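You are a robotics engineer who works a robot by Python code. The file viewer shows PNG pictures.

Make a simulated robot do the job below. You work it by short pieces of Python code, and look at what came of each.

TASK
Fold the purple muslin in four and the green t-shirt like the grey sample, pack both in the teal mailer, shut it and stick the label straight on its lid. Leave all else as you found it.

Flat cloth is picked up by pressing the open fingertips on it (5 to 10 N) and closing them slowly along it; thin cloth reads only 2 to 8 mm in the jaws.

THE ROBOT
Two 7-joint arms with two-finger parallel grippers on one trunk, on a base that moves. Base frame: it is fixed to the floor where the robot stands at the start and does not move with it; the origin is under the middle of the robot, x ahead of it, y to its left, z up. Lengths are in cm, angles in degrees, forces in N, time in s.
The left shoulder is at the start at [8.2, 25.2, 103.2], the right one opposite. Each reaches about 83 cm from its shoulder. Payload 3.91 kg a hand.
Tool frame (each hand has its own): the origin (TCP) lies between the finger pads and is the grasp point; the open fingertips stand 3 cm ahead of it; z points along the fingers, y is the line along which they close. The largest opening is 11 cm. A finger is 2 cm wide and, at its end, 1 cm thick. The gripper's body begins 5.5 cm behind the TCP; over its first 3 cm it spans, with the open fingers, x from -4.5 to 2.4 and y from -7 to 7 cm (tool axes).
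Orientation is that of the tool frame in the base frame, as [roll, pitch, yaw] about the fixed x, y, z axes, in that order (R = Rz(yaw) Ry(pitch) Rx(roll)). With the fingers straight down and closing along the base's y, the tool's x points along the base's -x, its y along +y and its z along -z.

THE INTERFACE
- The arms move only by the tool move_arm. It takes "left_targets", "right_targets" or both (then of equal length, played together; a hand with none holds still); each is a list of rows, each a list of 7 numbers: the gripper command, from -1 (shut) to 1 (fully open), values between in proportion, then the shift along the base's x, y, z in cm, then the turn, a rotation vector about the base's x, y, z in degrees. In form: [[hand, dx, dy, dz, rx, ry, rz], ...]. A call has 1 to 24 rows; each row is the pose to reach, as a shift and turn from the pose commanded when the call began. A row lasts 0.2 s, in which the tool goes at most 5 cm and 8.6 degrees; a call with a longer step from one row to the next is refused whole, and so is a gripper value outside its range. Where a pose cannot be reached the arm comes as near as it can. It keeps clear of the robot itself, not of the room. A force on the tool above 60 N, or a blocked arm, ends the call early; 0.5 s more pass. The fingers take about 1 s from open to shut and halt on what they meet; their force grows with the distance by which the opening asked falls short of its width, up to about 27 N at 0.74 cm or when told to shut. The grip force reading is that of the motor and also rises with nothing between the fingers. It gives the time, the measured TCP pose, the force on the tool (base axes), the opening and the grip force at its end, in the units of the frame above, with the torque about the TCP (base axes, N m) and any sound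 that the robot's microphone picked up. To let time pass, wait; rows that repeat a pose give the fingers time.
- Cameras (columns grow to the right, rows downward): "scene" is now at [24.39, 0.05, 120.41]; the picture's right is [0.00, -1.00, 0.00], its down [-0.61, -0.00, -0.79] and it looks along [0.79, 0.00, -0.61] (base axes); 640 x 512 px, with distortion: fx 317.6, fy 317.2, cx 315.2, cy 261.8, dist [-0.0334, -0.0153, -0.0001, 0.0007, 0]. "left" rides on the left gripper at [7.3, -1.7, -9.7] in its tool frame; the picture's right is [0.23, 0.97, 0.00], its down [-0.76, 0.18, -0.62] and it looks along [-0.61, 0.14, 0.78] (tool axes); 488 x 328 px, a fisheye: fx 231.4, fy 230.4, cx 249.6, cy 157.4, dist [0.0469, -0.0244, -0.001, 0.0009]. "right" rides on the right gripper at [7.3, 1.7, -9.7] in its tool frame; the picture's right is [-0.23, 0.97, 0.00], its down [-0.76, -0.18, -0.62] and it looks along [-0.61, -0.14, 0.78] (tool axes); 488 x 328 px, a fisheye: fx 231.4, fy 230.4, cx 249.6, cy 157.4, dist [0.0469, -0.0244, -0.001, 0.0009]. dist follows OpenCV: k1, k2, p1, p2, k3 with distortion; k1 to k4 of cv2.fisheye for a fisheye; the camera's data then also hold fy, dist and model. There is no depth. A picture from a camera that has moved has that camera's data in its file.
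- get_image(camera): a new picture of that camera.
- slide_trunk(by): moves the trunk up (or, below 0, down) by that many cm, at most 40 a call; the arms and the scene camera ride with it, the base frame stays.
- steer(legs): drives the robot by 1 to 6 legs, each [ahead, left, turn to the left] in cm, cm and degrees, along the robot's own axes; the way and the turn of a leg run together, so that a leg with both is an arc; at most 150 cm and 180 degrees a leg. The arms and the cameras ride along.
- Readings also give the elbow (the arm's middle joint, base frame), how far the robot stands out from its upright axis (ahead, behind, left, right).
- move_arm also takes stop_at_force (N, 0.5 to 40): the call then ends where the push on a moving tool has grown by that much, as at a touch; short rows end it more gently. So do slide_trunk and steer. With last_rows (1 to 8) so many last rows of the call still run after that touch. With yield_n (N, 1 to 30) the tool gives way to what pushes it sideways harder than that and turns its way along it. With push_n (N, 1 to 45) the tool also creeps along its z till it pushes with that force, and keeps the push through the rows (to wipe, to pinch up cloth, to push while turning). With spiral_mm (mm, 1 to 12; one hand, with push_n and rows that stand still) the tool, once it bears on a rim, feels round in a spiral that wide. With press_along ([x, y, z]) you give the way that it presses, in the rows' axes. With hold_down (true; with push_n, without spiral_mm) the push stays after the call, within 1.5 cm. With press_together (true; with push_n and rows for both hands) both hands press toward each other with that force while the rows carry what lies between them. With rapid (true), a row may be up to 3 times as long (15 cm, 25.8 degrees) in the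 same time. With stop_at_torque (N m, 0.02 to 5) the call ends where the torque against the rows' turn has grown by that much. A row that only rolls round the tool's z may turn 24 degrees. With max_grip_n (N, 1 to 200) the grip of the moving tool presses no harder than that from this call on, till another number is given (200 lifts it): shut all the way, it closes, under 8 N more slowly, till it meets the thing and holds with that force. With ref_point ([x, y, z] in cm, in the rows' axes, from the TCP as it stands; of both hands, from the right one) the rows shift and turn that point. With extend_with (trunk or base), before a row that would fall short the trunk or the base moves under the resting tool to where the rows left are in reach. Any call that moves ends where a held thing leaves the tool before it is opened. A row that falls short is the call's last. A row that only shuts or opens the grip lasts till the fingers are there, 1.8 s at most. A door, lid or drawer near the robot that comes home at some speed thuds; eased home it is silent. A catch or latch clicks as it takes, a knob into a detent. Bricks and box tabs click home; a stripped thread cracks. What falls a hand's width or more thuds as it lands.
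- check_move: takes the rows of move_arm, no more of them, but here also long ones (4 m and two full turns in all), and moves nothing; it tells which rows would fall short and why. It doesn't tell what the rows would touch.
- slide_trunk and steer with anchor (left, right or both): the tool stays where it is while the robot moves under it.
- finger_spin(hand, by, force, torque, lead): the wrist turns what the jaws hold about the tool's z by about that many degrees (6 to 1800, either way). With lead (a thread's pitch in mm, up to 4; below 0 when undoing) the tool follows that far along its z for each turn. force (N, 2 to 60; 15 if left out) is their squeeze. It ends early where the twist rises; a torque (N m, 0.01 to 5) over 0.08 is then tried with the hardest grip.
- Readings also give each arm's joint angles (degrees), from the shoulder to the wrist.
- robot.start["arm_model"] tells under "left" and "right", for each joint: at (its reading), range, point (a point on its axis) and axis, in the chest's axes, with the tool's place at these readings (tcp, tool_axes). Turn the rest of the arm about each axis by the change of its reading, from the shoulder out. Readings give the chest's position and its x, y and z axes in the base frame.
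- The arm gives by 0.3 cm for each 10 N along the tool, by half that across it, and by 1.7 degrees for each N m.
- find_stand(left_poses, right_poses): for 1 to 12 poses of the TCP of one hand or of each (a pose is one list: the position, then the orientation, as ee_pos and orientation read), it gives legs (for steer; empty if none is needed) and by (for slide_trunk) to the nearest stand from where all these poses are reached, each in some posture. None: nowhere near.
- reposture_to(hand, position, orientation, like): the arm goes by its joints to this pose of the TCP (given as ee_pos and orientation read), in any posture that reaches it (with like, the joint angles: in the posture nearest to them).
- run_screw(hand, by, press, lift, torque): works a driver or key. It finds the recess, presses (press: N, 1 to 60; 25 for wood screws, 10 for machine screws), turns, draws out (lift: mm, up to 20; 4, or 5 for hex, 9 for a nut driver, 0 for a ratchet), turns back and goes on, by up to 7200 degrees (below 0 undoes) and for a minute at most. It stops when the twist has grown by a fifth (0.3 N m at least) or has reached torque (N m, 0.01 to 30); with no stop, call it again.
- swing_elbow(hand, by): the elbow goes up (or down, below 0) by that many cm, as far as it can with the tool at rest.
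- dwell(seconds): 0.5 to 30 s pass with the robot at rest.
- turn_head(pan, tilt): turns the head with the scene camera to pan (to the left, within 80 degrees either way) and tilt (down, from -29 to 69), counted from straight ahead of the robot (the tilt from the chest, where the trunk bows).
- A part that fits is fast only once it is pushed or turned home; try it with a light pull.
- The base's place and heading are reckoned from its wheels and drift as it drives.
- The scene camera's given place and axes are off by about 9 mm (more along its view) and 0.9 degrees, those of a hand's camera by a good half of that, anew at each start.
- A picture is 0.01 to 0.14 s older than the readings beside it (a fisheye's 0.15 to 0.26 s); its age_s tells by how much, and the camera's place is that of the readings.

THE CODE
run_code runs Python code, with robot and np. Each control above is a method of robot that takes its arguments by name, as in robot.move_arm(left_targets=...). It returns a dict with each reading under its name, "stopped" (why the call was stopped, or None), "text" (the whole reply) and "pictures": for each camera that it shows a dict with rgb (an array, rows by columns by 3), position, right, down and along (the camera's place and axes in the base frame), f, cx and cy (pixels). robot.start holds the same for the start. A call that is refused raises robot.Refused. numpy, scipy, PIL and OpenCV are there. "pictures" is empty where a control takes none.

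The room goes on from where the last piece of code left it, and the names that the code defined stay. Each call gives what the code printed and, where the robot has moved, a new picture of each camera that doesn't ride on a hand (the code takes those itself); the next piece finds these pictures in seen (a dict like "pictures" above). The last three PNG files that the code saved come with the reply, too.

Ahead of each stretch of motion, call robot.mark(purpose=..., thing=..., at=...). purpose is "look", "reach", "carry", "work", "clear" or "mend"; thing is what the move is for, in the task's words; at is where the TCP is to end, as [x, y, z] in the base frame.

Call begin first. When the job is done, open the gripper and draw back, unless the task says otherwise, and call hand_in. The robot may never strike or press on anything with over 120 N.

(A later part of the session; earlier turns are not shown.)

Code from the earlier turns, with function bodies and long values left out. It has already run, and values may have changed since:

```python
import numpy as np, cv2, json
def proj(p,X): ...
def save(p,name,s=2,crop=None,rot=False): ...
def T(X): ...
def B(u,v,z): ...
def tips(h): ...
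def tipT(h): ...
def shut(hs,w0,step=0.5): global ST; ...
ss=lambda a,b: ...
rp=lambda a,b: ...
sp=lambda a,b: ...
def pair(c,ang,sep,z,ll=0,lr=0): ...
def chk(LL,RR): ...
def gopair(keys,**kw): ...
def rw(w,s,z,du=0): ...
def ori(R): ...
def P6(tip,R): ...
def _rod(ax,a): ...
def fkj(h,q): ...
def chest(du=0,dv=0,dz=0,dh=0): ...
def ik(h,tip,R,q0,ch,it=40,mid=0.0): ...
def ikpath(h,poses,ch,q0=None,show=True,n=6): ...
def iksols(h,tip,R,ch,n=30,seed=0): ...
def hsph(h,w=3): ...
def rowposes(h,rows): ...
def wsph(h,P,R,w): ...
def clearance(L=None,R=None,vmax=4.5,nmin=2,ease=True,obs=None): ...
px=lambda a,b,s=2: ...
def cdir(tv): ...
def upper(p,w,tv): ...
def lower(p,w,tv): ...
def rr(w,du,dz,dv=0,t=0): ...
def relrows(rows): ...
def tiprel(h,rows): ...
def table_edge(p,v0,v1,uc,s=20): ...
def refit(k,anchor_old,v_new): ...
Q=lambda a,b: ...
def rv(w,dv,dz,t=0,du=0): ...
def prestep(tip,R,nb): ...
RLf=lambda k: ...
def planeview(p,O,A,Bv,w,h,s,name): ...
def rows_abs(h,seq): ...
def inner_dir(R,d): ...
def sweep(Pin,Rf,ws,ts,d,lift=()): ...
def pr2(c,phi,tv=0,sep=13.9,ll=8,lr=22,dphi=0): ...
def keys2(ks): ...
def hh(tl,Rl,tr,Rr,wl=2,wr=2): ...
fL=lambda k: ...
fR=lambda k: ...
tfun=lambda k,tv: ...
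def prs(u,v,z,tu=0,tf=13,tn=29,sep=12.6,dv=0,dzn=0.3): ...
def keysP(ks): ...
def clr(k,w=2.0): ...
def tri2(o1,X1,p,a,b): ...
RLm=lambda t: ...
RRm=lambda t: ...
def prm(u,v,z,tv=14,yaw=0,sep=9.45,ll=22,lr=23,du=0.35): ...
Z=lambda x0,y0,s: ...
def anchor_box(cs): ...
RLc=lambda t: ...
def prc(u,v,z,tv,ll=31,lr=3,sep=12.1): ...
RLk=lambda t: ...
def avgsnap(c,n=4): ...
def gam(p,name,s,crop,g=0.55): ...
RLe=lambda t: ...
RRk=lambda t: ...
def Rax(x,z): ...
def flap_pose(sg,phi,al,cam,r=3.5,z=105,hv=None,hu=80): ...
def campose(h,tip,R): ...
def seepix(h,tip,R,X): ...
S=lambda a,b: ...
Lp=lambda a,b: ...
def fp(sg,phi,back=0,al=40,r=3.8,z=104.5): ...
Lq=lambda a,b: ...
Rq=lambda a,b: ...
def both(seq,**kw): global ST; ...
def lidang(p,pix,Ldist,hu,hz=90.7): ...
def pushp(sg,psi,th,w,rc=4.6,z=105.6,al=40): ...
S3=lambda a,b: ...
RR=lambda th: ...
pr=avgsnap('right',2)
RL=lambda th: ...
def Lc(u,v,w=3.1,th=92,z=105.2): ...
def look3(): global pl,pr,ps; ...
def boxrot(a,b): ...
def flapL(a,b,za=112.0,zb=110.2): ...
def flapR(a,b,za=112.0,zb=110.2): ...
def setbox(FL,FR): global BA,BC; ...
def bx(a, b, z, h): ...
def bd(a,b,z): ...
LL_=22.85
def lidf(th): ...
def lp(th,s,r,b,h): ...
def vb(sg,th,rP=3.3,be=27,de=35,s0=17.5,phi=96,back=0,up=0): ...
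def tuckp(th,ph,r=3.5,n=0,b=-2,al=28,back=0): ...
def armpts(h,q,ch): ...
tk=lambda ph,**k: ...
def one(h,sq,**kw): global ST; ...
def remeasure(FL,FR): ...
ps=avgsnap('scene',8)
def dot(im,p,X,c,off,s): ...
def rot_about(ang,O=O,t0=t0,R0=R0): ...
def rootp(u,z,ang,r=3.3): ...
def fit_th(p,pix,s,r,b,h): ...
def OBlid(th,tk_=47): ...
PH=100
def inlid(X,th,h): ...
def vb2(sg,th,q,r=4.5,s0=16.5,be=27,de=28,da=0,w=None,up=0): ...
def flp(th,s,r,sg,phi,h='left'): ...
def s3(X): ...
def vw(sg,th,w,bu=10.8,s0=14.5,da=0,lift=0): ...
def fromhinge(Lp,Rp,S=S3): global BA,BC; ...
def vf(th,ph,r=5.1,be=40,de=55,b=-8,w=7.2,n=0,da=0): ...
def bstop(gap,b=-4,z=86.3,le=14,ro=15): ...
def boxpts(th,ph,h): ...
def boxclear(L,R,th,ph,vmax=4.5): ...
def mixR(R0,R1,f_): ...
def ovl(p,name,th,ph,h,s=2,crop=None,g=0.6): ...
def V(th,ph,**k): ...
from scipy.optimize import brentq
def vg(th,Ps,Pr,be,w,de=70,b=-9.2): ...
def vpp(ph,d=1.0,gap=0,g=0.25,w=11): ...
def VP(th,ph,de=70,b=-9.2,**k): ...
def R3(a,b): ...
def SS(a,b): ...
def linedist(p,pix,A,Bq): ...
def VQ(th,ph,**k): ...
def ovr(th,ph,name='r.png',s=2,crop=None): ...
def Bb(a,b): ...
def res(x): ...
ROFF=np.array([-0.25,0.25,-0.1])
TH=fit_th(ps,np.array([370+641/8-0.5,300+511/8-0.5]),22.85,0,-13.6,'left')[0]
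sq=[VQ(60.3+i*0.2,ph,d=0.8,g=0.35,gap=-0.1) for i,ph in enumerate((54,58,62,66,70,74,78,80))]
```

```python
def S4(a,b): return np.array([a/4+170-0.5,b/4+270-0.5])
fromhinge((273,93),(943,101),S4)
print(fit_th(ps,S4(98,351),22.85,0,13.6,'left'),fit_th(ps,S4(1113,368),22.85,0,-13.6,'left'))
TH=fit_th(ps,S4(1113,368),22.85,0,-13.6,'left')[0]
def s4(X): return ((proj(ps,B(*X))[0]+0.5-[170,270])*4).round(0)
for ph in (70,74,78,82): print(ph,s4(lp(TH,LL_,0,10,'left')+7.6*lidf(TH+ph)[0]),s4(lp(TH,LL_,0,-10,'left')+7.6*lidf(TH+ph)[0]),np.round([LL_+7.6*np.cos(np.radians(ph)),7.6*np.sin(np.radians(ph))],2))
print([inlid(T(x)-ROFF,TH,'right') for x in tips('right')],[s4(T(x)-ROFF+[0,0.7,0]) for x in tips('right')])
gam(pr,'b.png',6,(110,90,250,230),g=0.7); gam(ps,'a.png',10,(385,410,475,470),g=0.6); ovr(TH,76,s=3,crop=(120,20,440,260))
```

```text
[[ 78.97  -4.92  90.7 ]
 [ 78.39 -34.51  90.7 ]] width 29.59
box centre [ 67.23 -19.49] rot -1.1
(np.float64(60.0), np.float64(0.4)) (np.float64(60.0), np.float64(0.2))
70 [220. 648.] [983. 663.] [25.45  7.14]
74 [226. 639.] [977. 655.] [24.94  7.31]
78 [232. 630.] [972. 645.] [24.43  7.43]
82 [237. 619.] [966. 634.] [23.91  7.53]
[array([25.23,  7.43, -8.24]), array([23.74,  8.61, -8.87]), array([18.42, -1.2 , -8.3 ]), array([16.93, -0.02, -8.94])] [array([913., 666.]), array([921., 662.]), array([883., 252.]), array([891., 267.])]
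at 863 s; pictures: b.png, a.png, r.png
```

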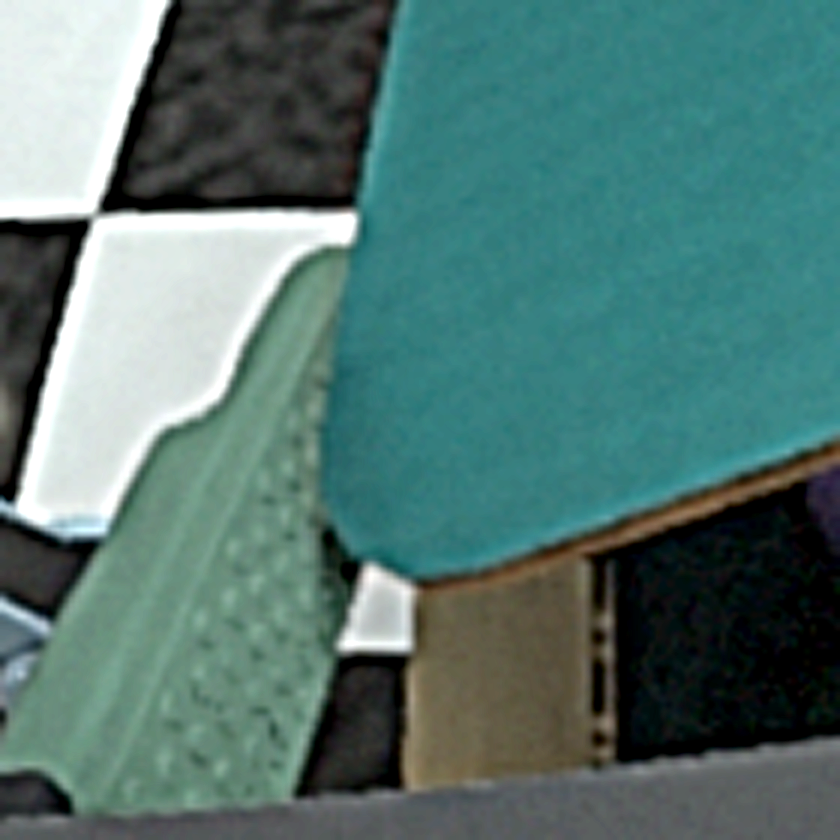

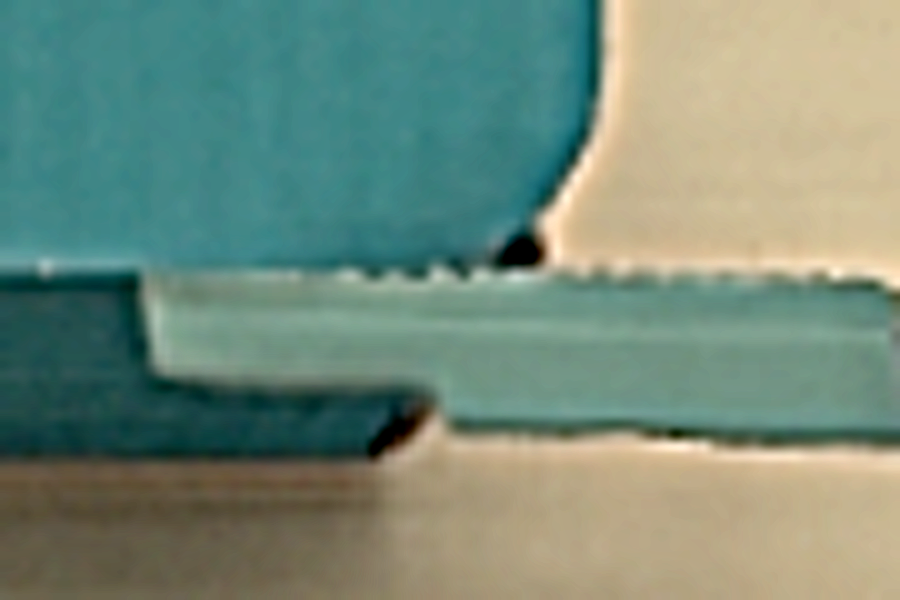

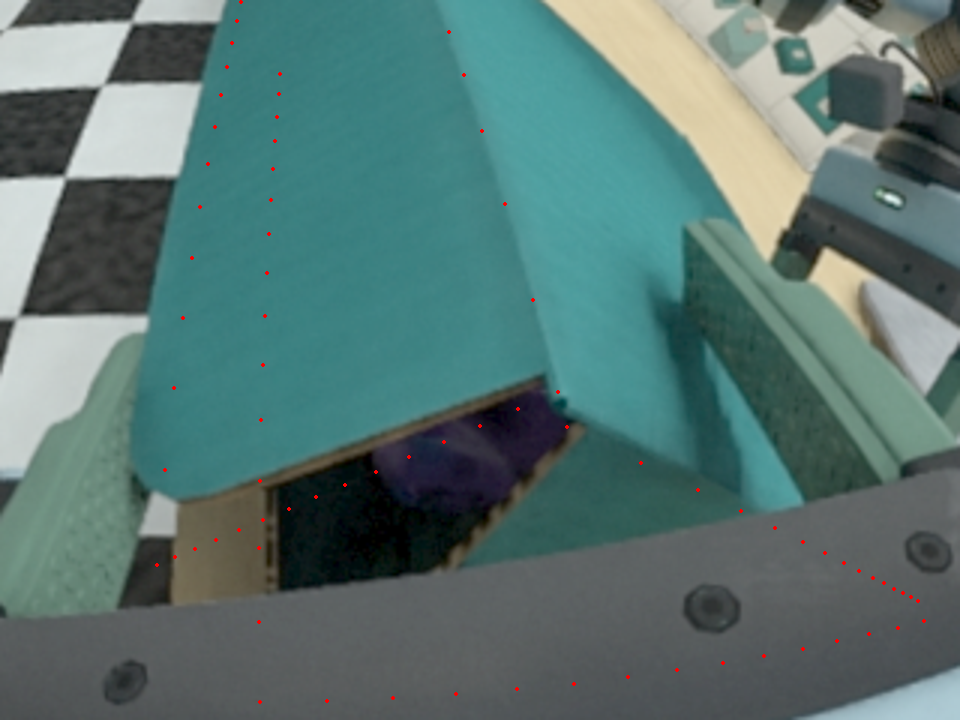

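```python
print(np.round(vpp(69.5,d=2.45,g=0.02),2),VQ(60,69.5,d=2.45,g=0.02,b=-8.9)[0],tipT('right'))
sq=[VQ(60,ph,d=d_,g=0.02,b=-8.9) for ph,d_ in((72,2.45),(76,2.45),(80,2.45),(84,2.45),(88,2.4),(92,2.35),(94,2.3),(95,2.3))]
robot.mark(purpose='work',thing='teal mailer tuck flap',at=list(map(float,B(*sq[-1][0]))))
def state():
    global TH
    look3(); save(ps,'a.png',4,(170,270,520,490)); gam(pr,'b.png',3,(100,20,420,260),g=0.6)
if one('right',sq,stop_at_force=10): state()
```

```text
[23.73  8.59 38.48 11.  ] [ 58.34 -28.34  97.92] [ 58.31 -28.36  97.93]
l tip [ 80.3  -23.57  86.74] ori [-154.9, -12.1, -167.0] F [ 0.25 -0.2   0.3 ] M [ 0.06  0.02 -0.04] w 10.99 gf 0.0 q7 -147.5 elb [ 60.   2. 109.]
r tip [ 59.18 -28.37  97.43] ori [125.7, -59.8, 158.8] F [ 0.36 -1.08  5.8 ] M [-0.16 -0.35  0.24] w 10.99 gf 1.5 q7 -89.3 elb [ 39. -75. 109.]
t 864.6 base [ 21.66 -18.3 ] 19.8 stopped stopped in row 4 (right hand): the force on the tool changed by as much as was asked; the commanded pose now lies on the row's line, as far along as the tool got ["stopped in row 4 (right hand): the force on the tool changed by as much as was asked; the commanded pose now lies on the row's line, as far along as the tool got"]
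at 865 s; pictures: scene, r.png, a.png, b.png
```

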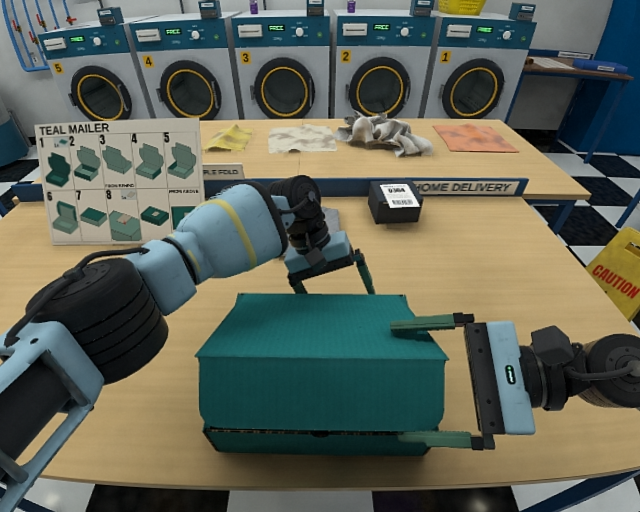

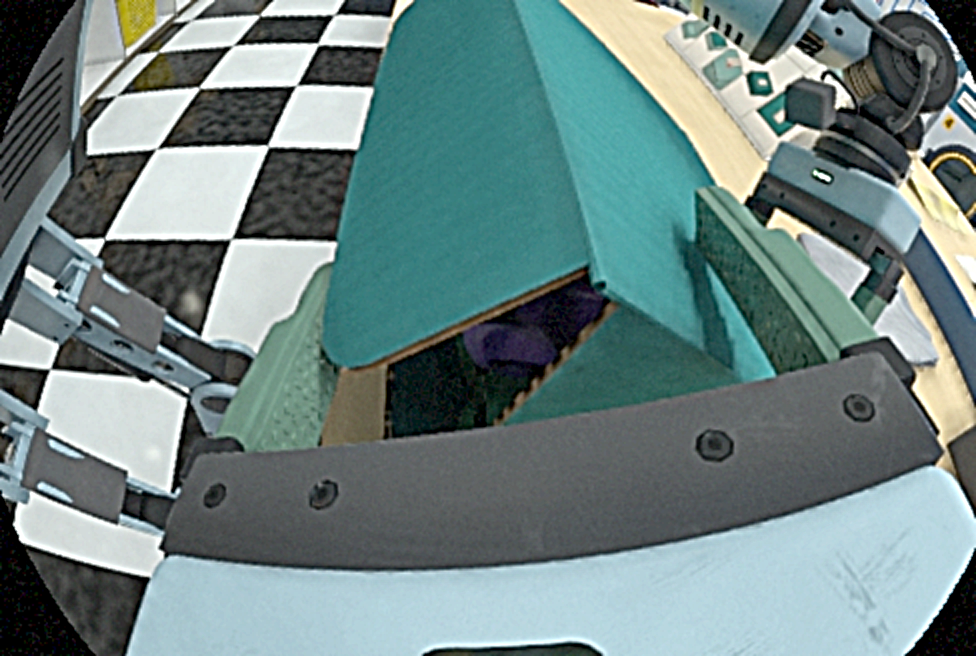

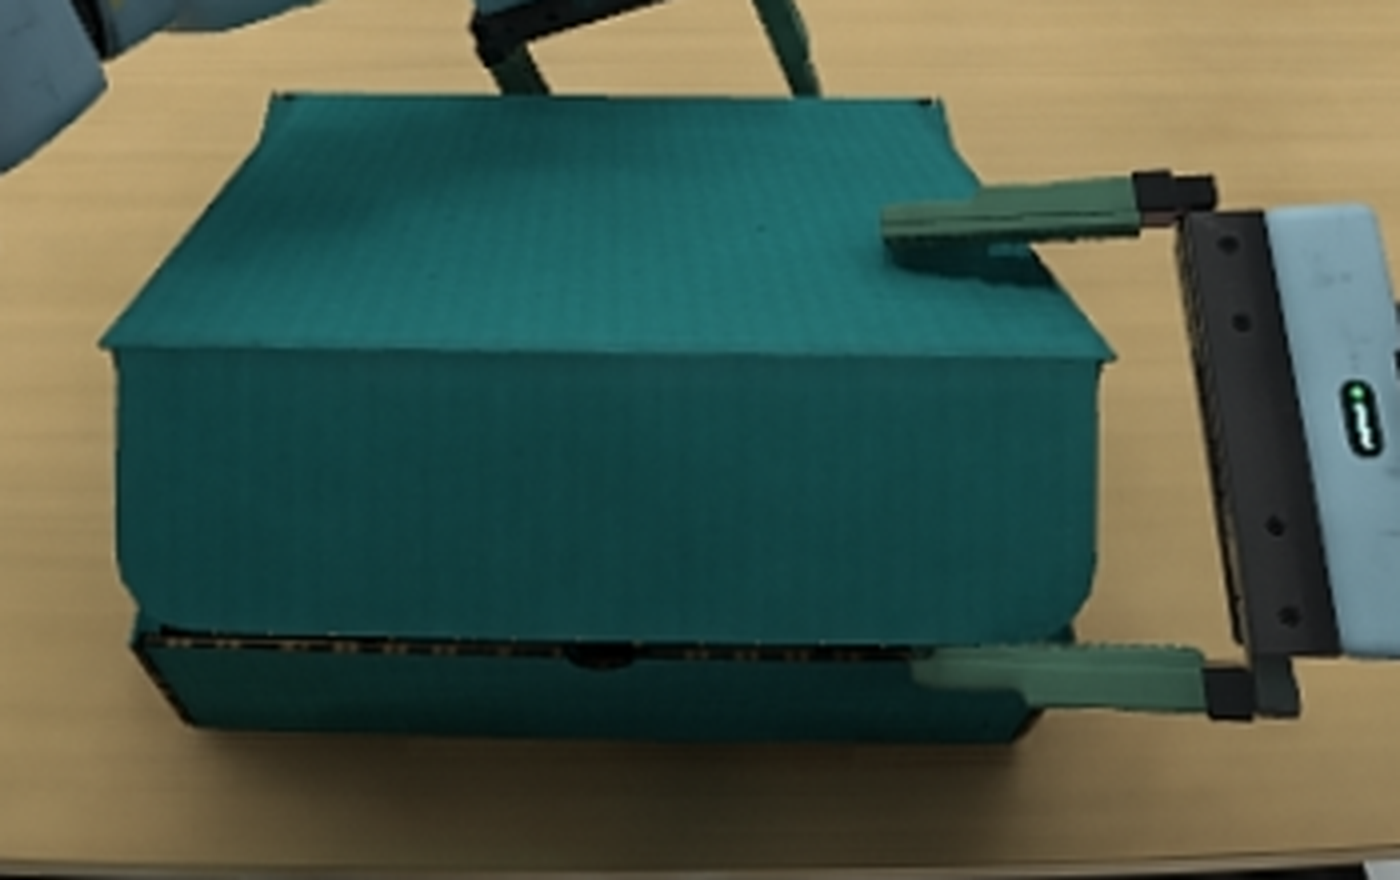

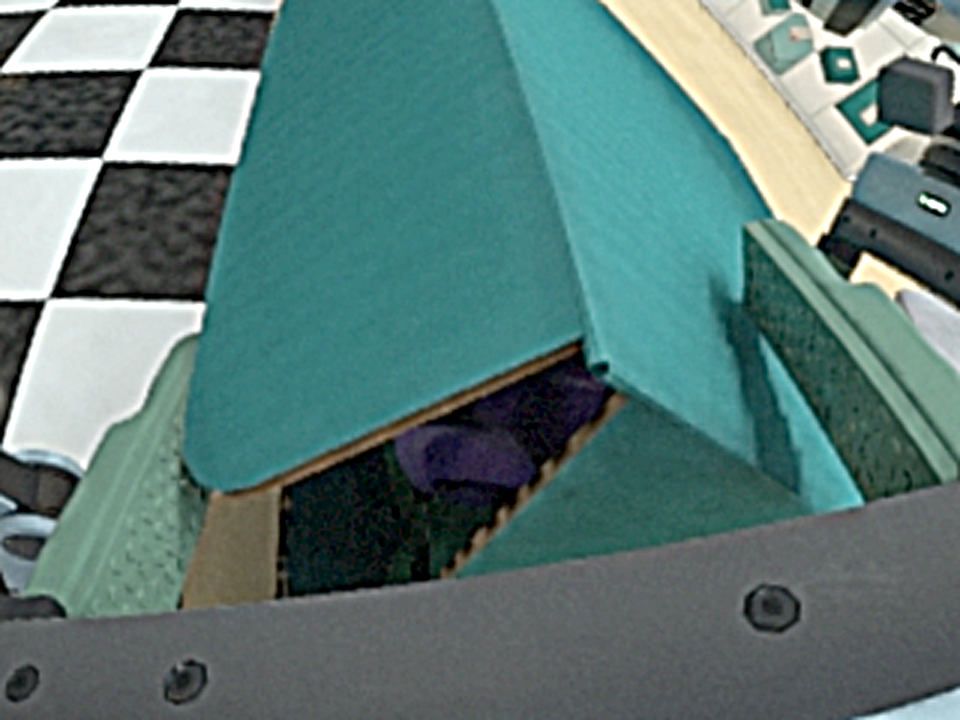

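```python
def meas(hl,hr,cl,cr,tipL,tipR):
    global TH,PH
    fromhinge(hl,hr,S4); a=fit_th(ps,S4(*cl),22.85,0,13.6,'left'); b=fit_th(ps,S4(*cr),22.85,0,-13.6,'left'); TH=(a[0]+b[0])/2
    out=[]
    for pix in(tipL,tipR):
        f_=lambda ph:linedist(ps,S4(*pix),lp(TH,LL_,0,-10,'left')+7.6*lidf(TH+ph)[0],lp(TH,LL_,0,10,'left')+7.6*lidf(TH+ph)[0])
        out.append(round(brentq(f_,55,125),1))
    PH=np.mean(out); c=[inlid(T(x)-ROFF,TH,'right') for x in tips('right')]
    P=c[1][:2]; y=c[0][:2]-c[2][:2]; y/=np.linalg.norm(y); p=np.radians(PH); E=np.array([LL_+7.6*np.cos(p),7.6*np.sin(p)])+0.15*np.array([np.sin(p),-np.cos(p)])
    print('th',a,b,'ph',out,'P',c[1],'upper',c[3],'be',np.degrees(np.arctan2(y[0],y[1])).round(1),'d',((P-E)@[-y[1],y[0]]).round(2),'gap',((P-E)@y).round(2))
meas((273,94),(942,101),(100,345),(1116,358),(220,629),(900,644))
```

```text
[[ 78.93  -4.89  90.7 ]
 [ 78.42 -34.42  90.7 ]] width 29.53
box centre [ 67.22 -19.46] rot -1.0
th (np.float64(59.4), np.float64(0.2)) (np.float64(59.2), np.float64(0.3)) ph [76.2, 75.6] P [22.43  8.99 -8.9 ] upper [16.1   0.01 -8.93] be 35.2 d 2.93 gap -0.04
at 865 s; pictures: none, as the robot has not moved
```

```python
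sq=[VQ(59.3,ph,d=d_,gap=gp,g=g_,b=-8.9) for ph,d_,gp,g_ in((73,2.8,0.1,0.15),(67,2.5,0.3,0.3),(60,2.0,0.5,0.45),(53,1.4,0.8,0.6),(48,0.8,0.9,0.8),(46,0.3,0.9,1.0),(45.7,0.2,0.9,1.0))]
robot.mark(purpose='mend',thing='teal mailer tuck flap',at=list(map(float,B(*sq[-1][0]))))
if one('right',sq): state()
```

```text
l tip [ 80.33 -23.6   86.72] ori [-154.9, -12.1, -167.0] F [ 0.32 -0.01  0.1 ] M [ 0.02  0.03 -0.02] w 10.99 gf 0.1 q7 -147.6 elb [ 60.   2. 109.]
r tip [ 55.67 -28.33 101.76] ori [157.4, -68.8, 129.5] F [ 0.3  -2.13  2.9 ] M [-0.26  0.02  0.08] w 10.95 gf 0.0 q7 -63.4 elb [ 38. -75. 111.]
t 866.4 base [ 21.66 -18.3 ] 19.8 stopped None []
at 866 s; pictures: scene, r.png, a.png, b.png
```

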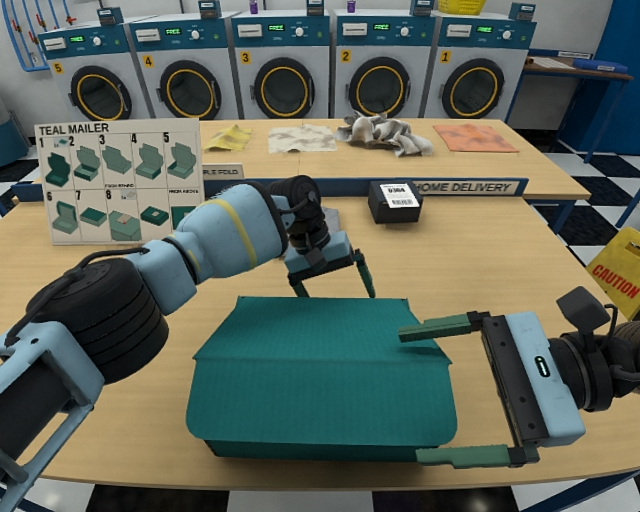

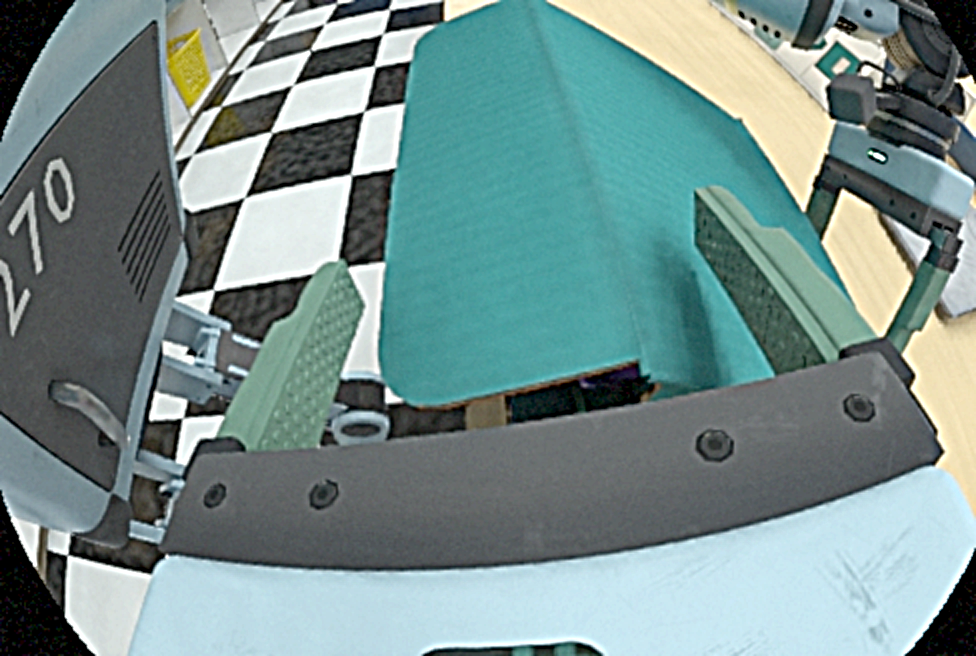

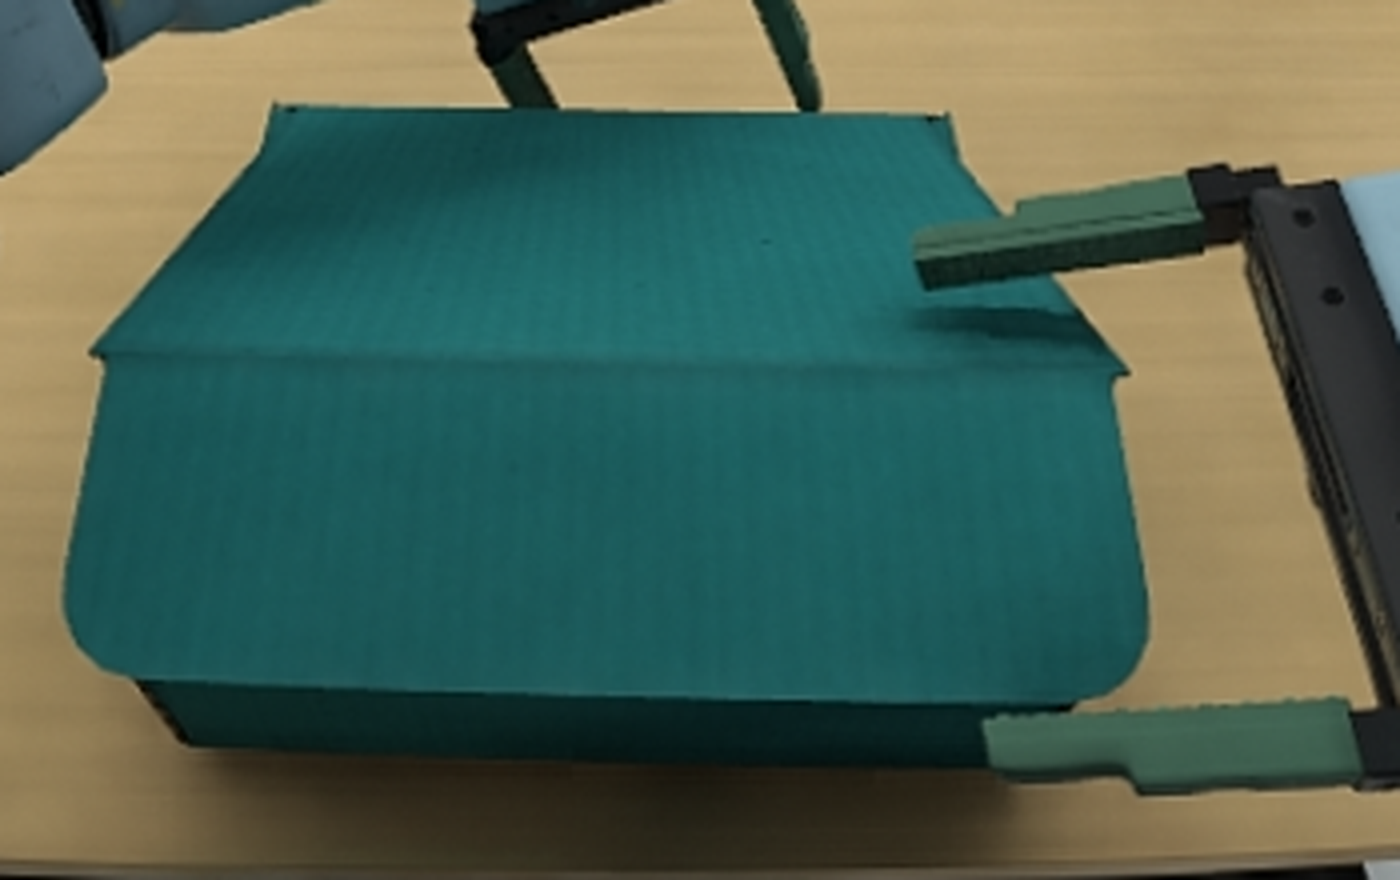

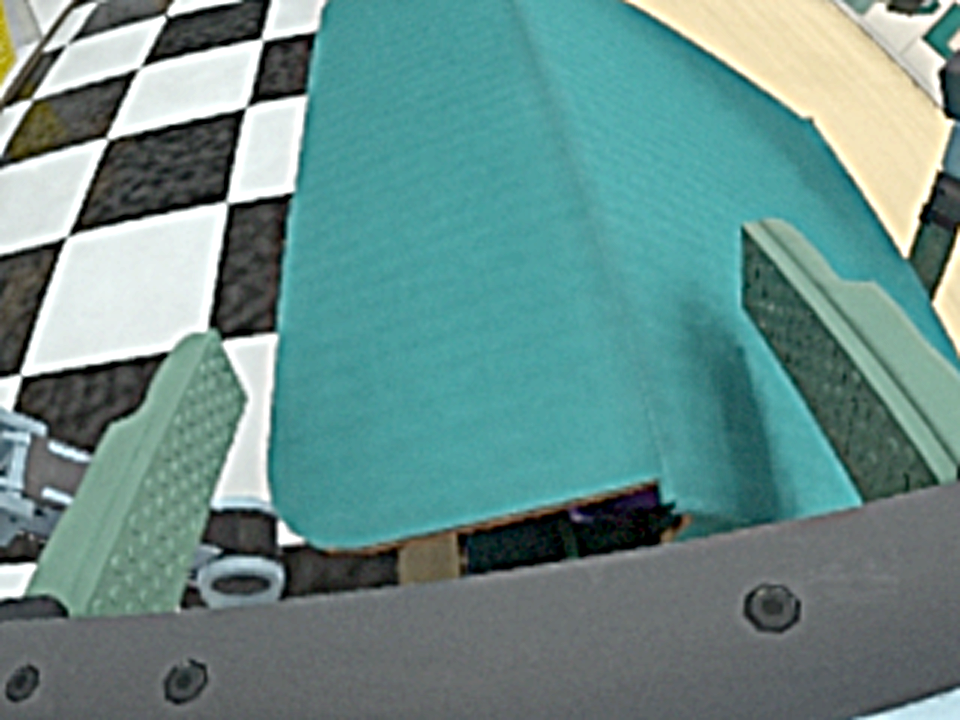

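```python
fromhinge((273,103),(949,114),S4)
print(fit_th(ps,S4(90,353),22.85,0,13.6,'left'),fit_th(ps,S4(1130,375),22.85,0,-13.6,'left'))
TH=fit_th(ps,S4(90,353),22.85,0,13.6,'left')[0]
def VS(th,ph,be=8,w=9,de=85,b=-7.8,m=0.5,gap=0,r=None):
    p=np.radians(ph); bb=np.radians(be); e=np.array([np.cos(p),np.sin(p)]); no=np.array([np.sin(p),-np.cos(p)]); y=np.array([np.sin(bb),np.cos(bb)]); z0=np.array([-np.cos(bb),np.sin(bb)])
    if r is None and ph<90-be: P=np.array([LL_,0])+7.6*e+0.15*no-m*y-gap*z0
    else: P=np.array([LL_,0])+(7.6-m if r is None else r)*e+(0.15+gap)*no
    t,R_,w=vg(th,*P,be,w,de=de,b=b); return t+ROFF,R_,w
for de,be in((85,8),(88,8),(88,14)):
    sq=[VS(TH,46,gap=0.7,de=de,be=be),VS(TH,62,de=de,be=be),VS(TH+1,80,de=de,be=be),VS(TH+3,102,de=de,be=be),VS(64,103,be=40,r=7.1,de=de),VS(68,103,be=55,r=5.3,de=de),VS(74,103,be=55,r=5.3,de=de)]
    print(de,be,robot.check_move(right_targets=rows_abs('right',sq))['text']); ikpath('right',[s[:2] for s in sq],chest())
```

```text
[[ 78.4   -5.02  90.7 ]
 [ 77.66 -34.59  90.7 ]] width 29.58
box centre [ 66.58 -19.52] rot -1.4
(np.float64(58.6), np.float64(0.5)) (np.float64(58.6), np.float64(1.5))
85 8 right hand would fall short: row 1 (row 1: joint 4 at its end (1 is at the shoulder); short by 0.6 cm and 4.0 degrees; another posture of the arm reaches the last pose; with extend_with the robot looks for a place from which the rows are in reach)
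  r [ 53. -27. 106.] [  64.   76.  -56.  142.  -23.   24. -138.] err 1.0 elb [ 35. -75. 108.]
  r [ 54. -27. 103.] [  62.   75.  -58.  141.  -25.   22. -140.] err 0.0 elb [ 36. -75. 107.]
  r [ 55. -27. 101.] [  59.   72.  -58.  136.  -25.   24. -144.] err 0.0 elb [ 36. -75. 106.]
  r [ 57. -27.  99.] [  58.   68.  -58.  131.  -26.   27. -148.] err 0.0 elb [ 37. -74. 104.]
  r [ 59. -28.  96.] [  67.   66.  -68.  124.  -23.   30. -123.] err 0.0 elb [ 39. -73. 104.]
  r [ 60. -28.  96.] [  70.   65.  -71.  122.  -21.   31. -113.] err 0.0 elb [ 40. -73. 104.]
  r [ 59. -28.  94.] [  65.   65.  -69.  121.  -22.   31. -122.] err 0.0 elb [ 39. -73. 103.]
88 8 every row is in reach
  r [ 53. -27. 106.] [  62.   76.  -55.  142.  -21.   25. -141.] err 0.2 elb [ 35. -75. 108.]
  r [ 54. -27. 103.] [  60.   73.  -56.  138.  -22.   26. -143.] err 0.0 elb [ 36. -75. 106.]
  r [ 55. -27. 101.] [  58.   70.  -56.  134.  -23.   28. -147.] err 0.0 elb [ 36. -74. 105.]
  r [ 57. -28.  99.] [  57.   67.  -57.  129.  -24.   31. -150.] err 0.0 elb [ 37. -73. 103.]
  r [ 59. -28.  96.] [  64.   65.  -65.  122.  -20.   33. -127.] err 0.0 elb [ 39. -73. 103.]
  r [ 60. -28.  96.] [  67.   64.  -68.  121.  -18.   34. -117.] err 0.0 elb [ 40. -73. 103.]
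  r [ 59. -28.  94.] [  63.   63.  -67.  119.  -19.   34. -126.] err 0.0 elb [ 39. -72. 102.]
88 14 every row is in reach
  r [ 53. -27. 105.] [  63.   75.  -56.  141.  -21.   24. -134.] err 0.0 elb [ 36. -75. 108.]
  r [ 54. -27. 103.] [  61.   73.  -57.  137.  -22.   26. -138.] err 0.0 elb [ 36. -75. 106.]
  r [ 56. -27. 101.] [  59.   70.  -57.  133.  -23.   28. -141.] err 0.0 elb [ 37. -74. 105.]
  r [ 58. -28.  99.] [  59.   67.  -58.  127.  -24.   31. -144.] err 0.0 elb [ 37. -73. 103.]
  r [ 59. -28.  96.] [  64.   65.  -65.  122.  -20.   33. -126.] err 0.0 elb [ 39. -73. 103.]
  r [ 60. -28.  96.] [  66.   64.  -68.  121.  -18.   34. -117.] err 0.0 elb [ 39. -73. 103.]
  r [ 59. -28.  94.] [  62.   63.  -66.  119.  -19.   35. -125.] err 0.0 elb [ 39. -72. 102.]
at 866 s; pictures: scene
```

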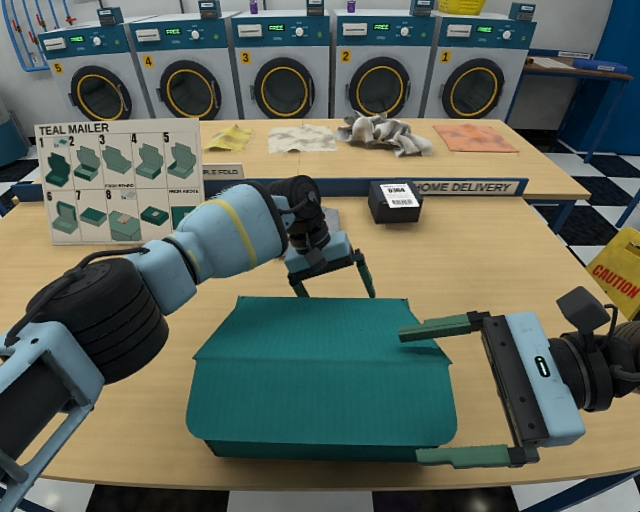

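```python
TH=58.6
P0=inlid(T(tips('right')[1])-ROFF,TH,'right'); print(P0)
def VG(th,Ps,Pr,be,w,de,b): t,R_,w=vg(th,Ps,Pr,be,w,de=de,b=b); return t+ROFF,R_,w
KW=dict(be=12,de=88,b=-7.8,w=9)
pe=VS(TH,46,gap=0.6,**KW); Pe=np.array([28.14+0.11-0.1+0.59,5.47-0.1-0.49-0.125])
sq=[]
for f_ in (0.1,0.26,0.42,0.58,0.74,0.88,0.97,1.0):
    sq.append(VG(TH,P0[0]+(Pe[0]-P0[0])*f_+0.35*np.sin(np.pi*f_),P0[1]+(Pe[1]-P0[1])*f_,52.5+(12-52.5)*f_,11-2*min(1,f_*1.3),71+17*min(1,f_*1.2),-8.9+1.1*f_))
print(sq[-1][0],pe[0])
robot.mark(purpose='mend',thing='teal mailer tuck flap',at=list(map(float,B(*sq[-1][0]))))
if one('right',sq): state(); ovr(TH,46,'r.png',3,(100,20,420,260))
```

```text
[28.27  6.16 -8.97]
[ 53.1  -27.41 105.47] [ 53.12 -27.41 105.47]
l tip [ 80.34 -23.59  86.72] ori [-154.9, -12.1, -167.0] F [ 0.47 -0.17  0.  ] M [ 0.03  0.06 -0.05] w 10.99 gf 0.1 q7 -147.5 elb [ 60.   2. 108.]
r tip [ 53.09 -27.42 105.42] ori [91.9, -43.3, -164.4] F [ 0.61 -2.45  4.1 ] M [-0.53 -0.    0.12] w 9.1 gf 0.1 q7 -136.3 elb [ 35. -75. 108.]
t 868.4 base [ 21.66 -18.3 ] 19.8 stopped None []
at 868 s; pictures: scene, a.png, b.png, r.png
```

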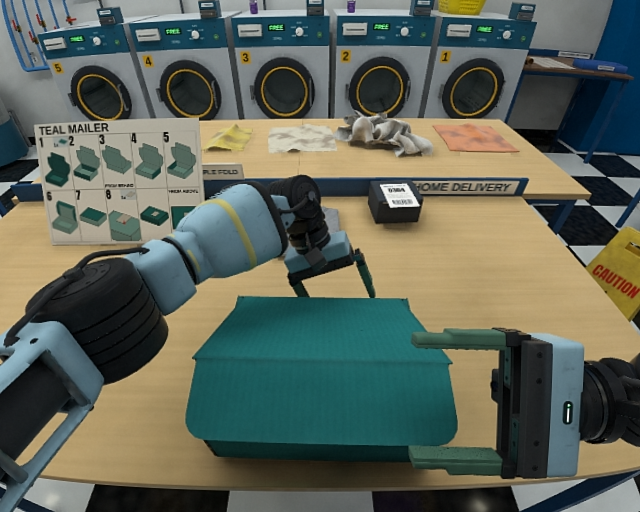

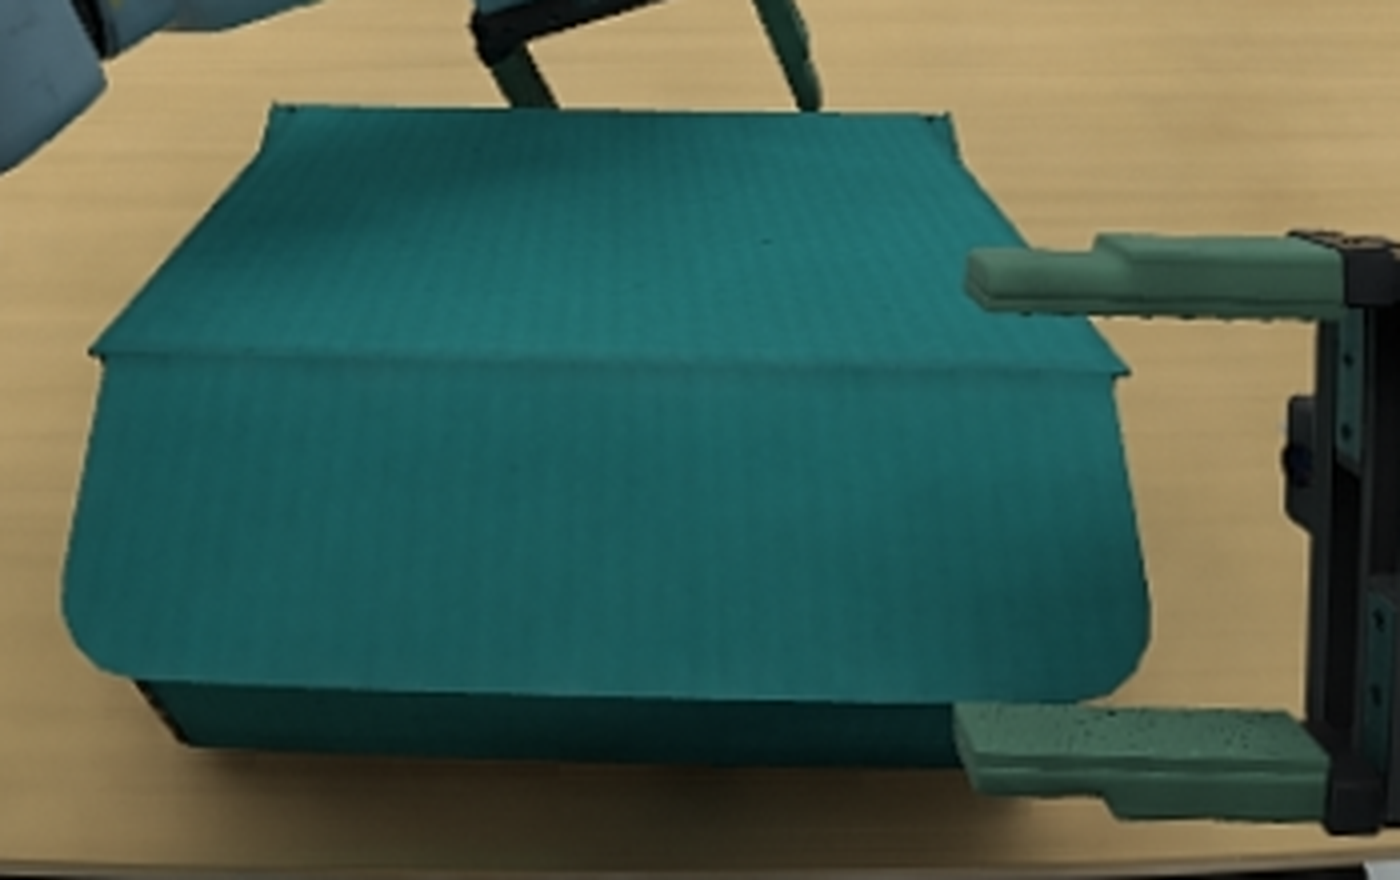

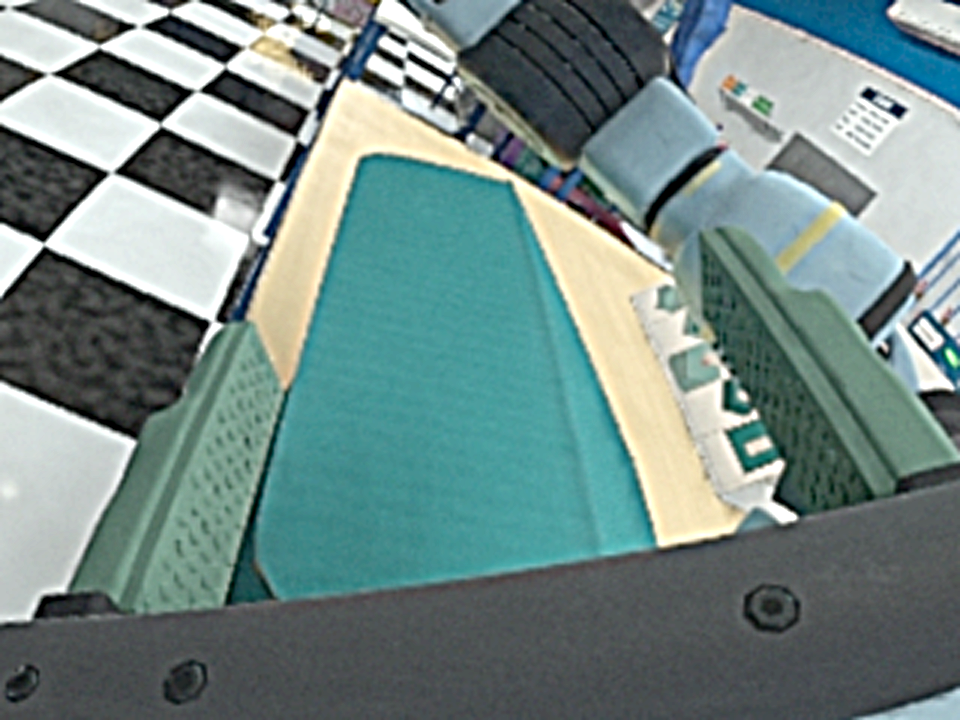

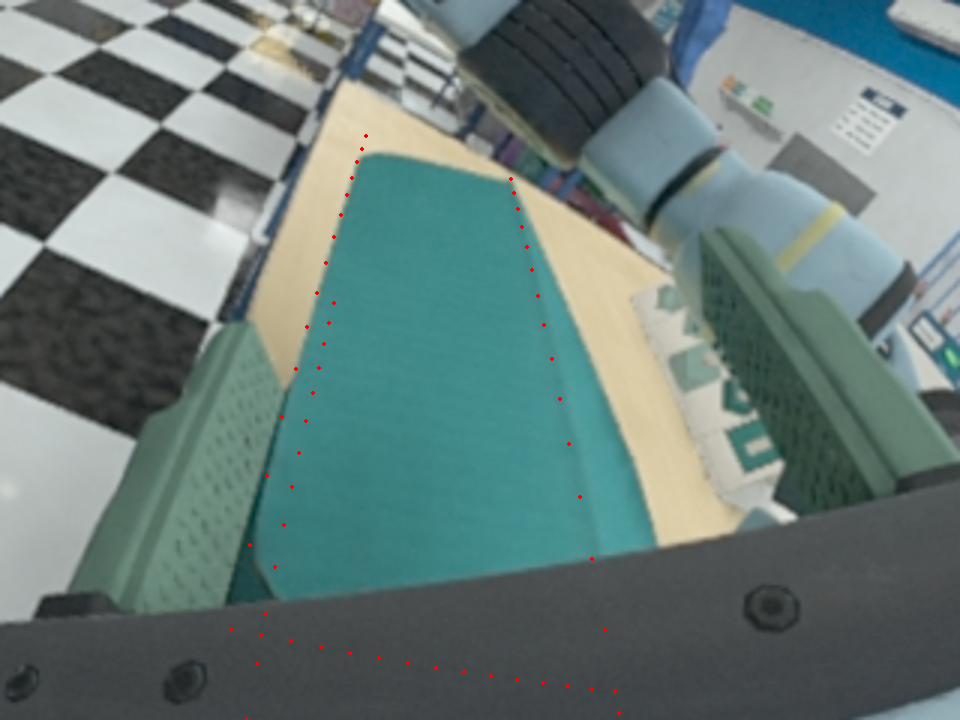

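```python
def sh(p_,da): return (p_[0]+bd(da,0,0),p_[1],p_[2])
KW=dict(be=12,de=88,b=-7.8,w=9,m=0.35)
sq=[VS(TH,46,gap=0.2,**KW),VS(TH,46,gap=-0.25,**KW)]+[sh(VS(TH,ph,**KW),da) for ph,da in((50,0.2),(53,0.5),(56,0.75),(60,0.8),(64,0.8),(68,0.8),(70,0.8),(70.5,0.8))]
robot.mark(purpose='work',thing='teal mailer tuck flap',at=list(map(float,B(*sq[-1][0]))))
if one('right',sq,stop_at_force=12): state()
```

```text
l tip [ 80.32 -23.6   86.71] ori [-154.9, -12.1, -167.0] F [0.44 0.05 0.2 ] M [ 0.01  0.04 -0.03] w 10.99 gf 0.1 q7 -147.5 elb [ 60.   2. 108.]
r tip [ 55.62 -27.5  102.07] ori [91.9, -43.5, -164.4] F [-0.66 -2.74  5.4 ] M [-0.56  0.08  0.13] w 9.1 gf 0.0 q7 -138.9 elb [ 37. -74. 105.]
t 870.7 base [ 21.66 -18.3 ] 19.8 stopped None []
at 871 s; pictures: scene, r.png, a.png, b.png
```

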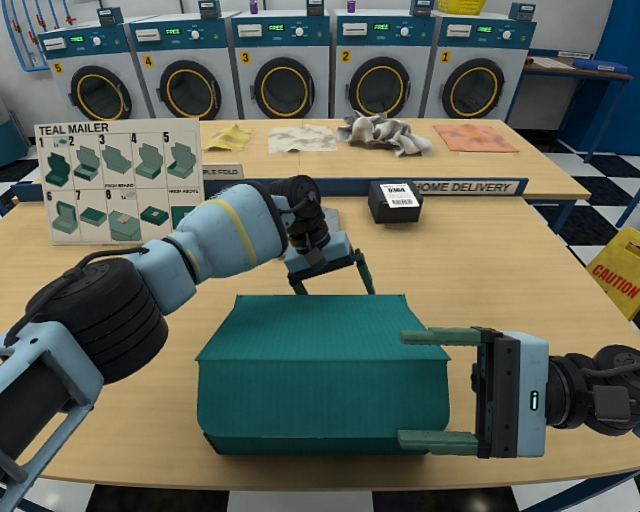

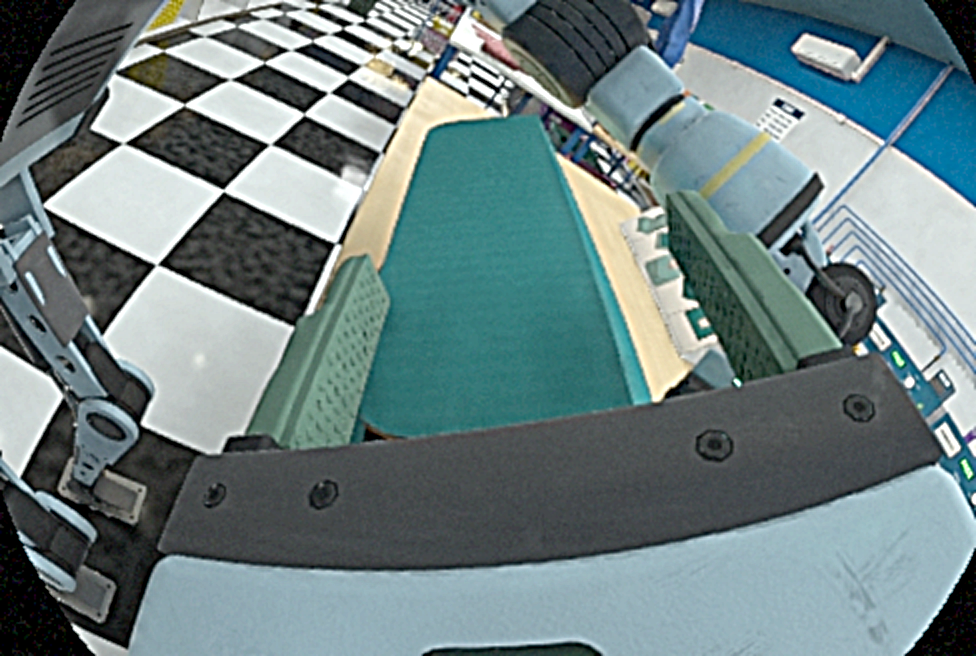

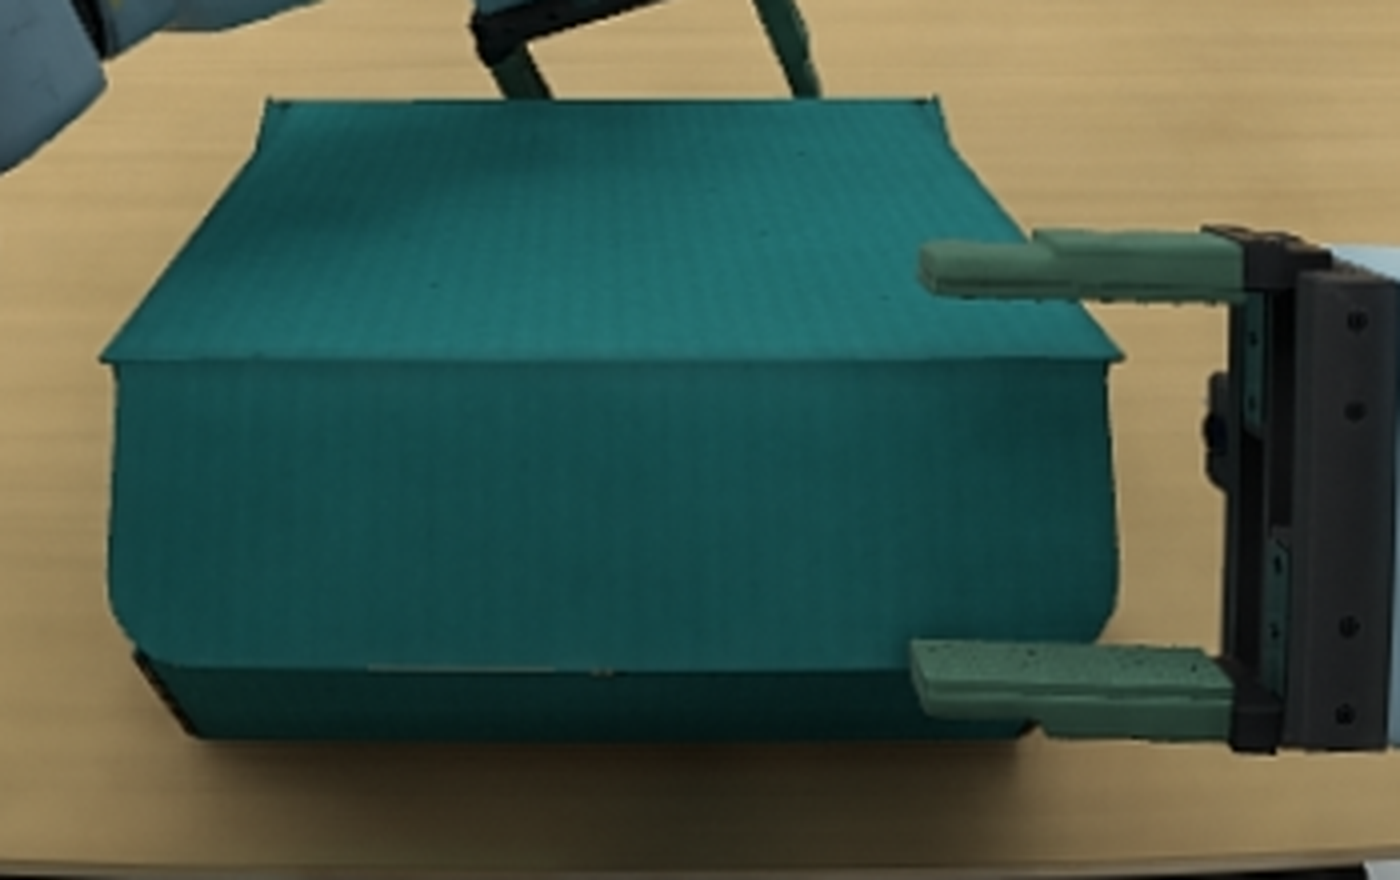

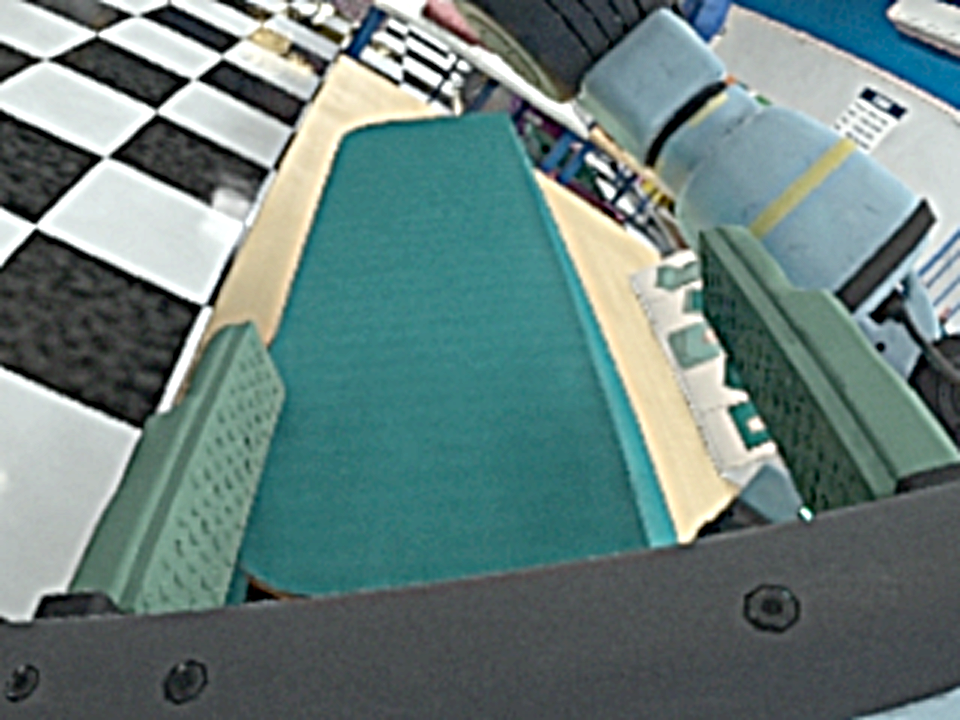

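```python
meas((268,98),(937,97),(100,358),(1125,358),(220,667),(880,673))
print([ (T(x)-bx(11.7,0,0,'left'))@bd(1,0,0) for x in tips('left')])
```

```text
[[ 78.66  -4.76  90.7 ]
 [ 78.62 -34.24  90.7 ]] width 29.49
box centre [ 67.19 -19.48] rot -0.1
th (np.float64(59.8), np.float64(0.3)) (np.float64(59.8), np.float64(1.6)) ph [63.7, 61.4] P [25.65  6.27 -7.57] upper [23.55 -2.58 -7.7 ] be 13.3 d 0.72 gap -0.59
[np.float64(0.3738233591593719), np.float64(2.3165301478518514), np.float64(0.5424747609274405), np.float64(2.4851815496199343)]
at 871 s; pictures: none, as the robot has not moved
```

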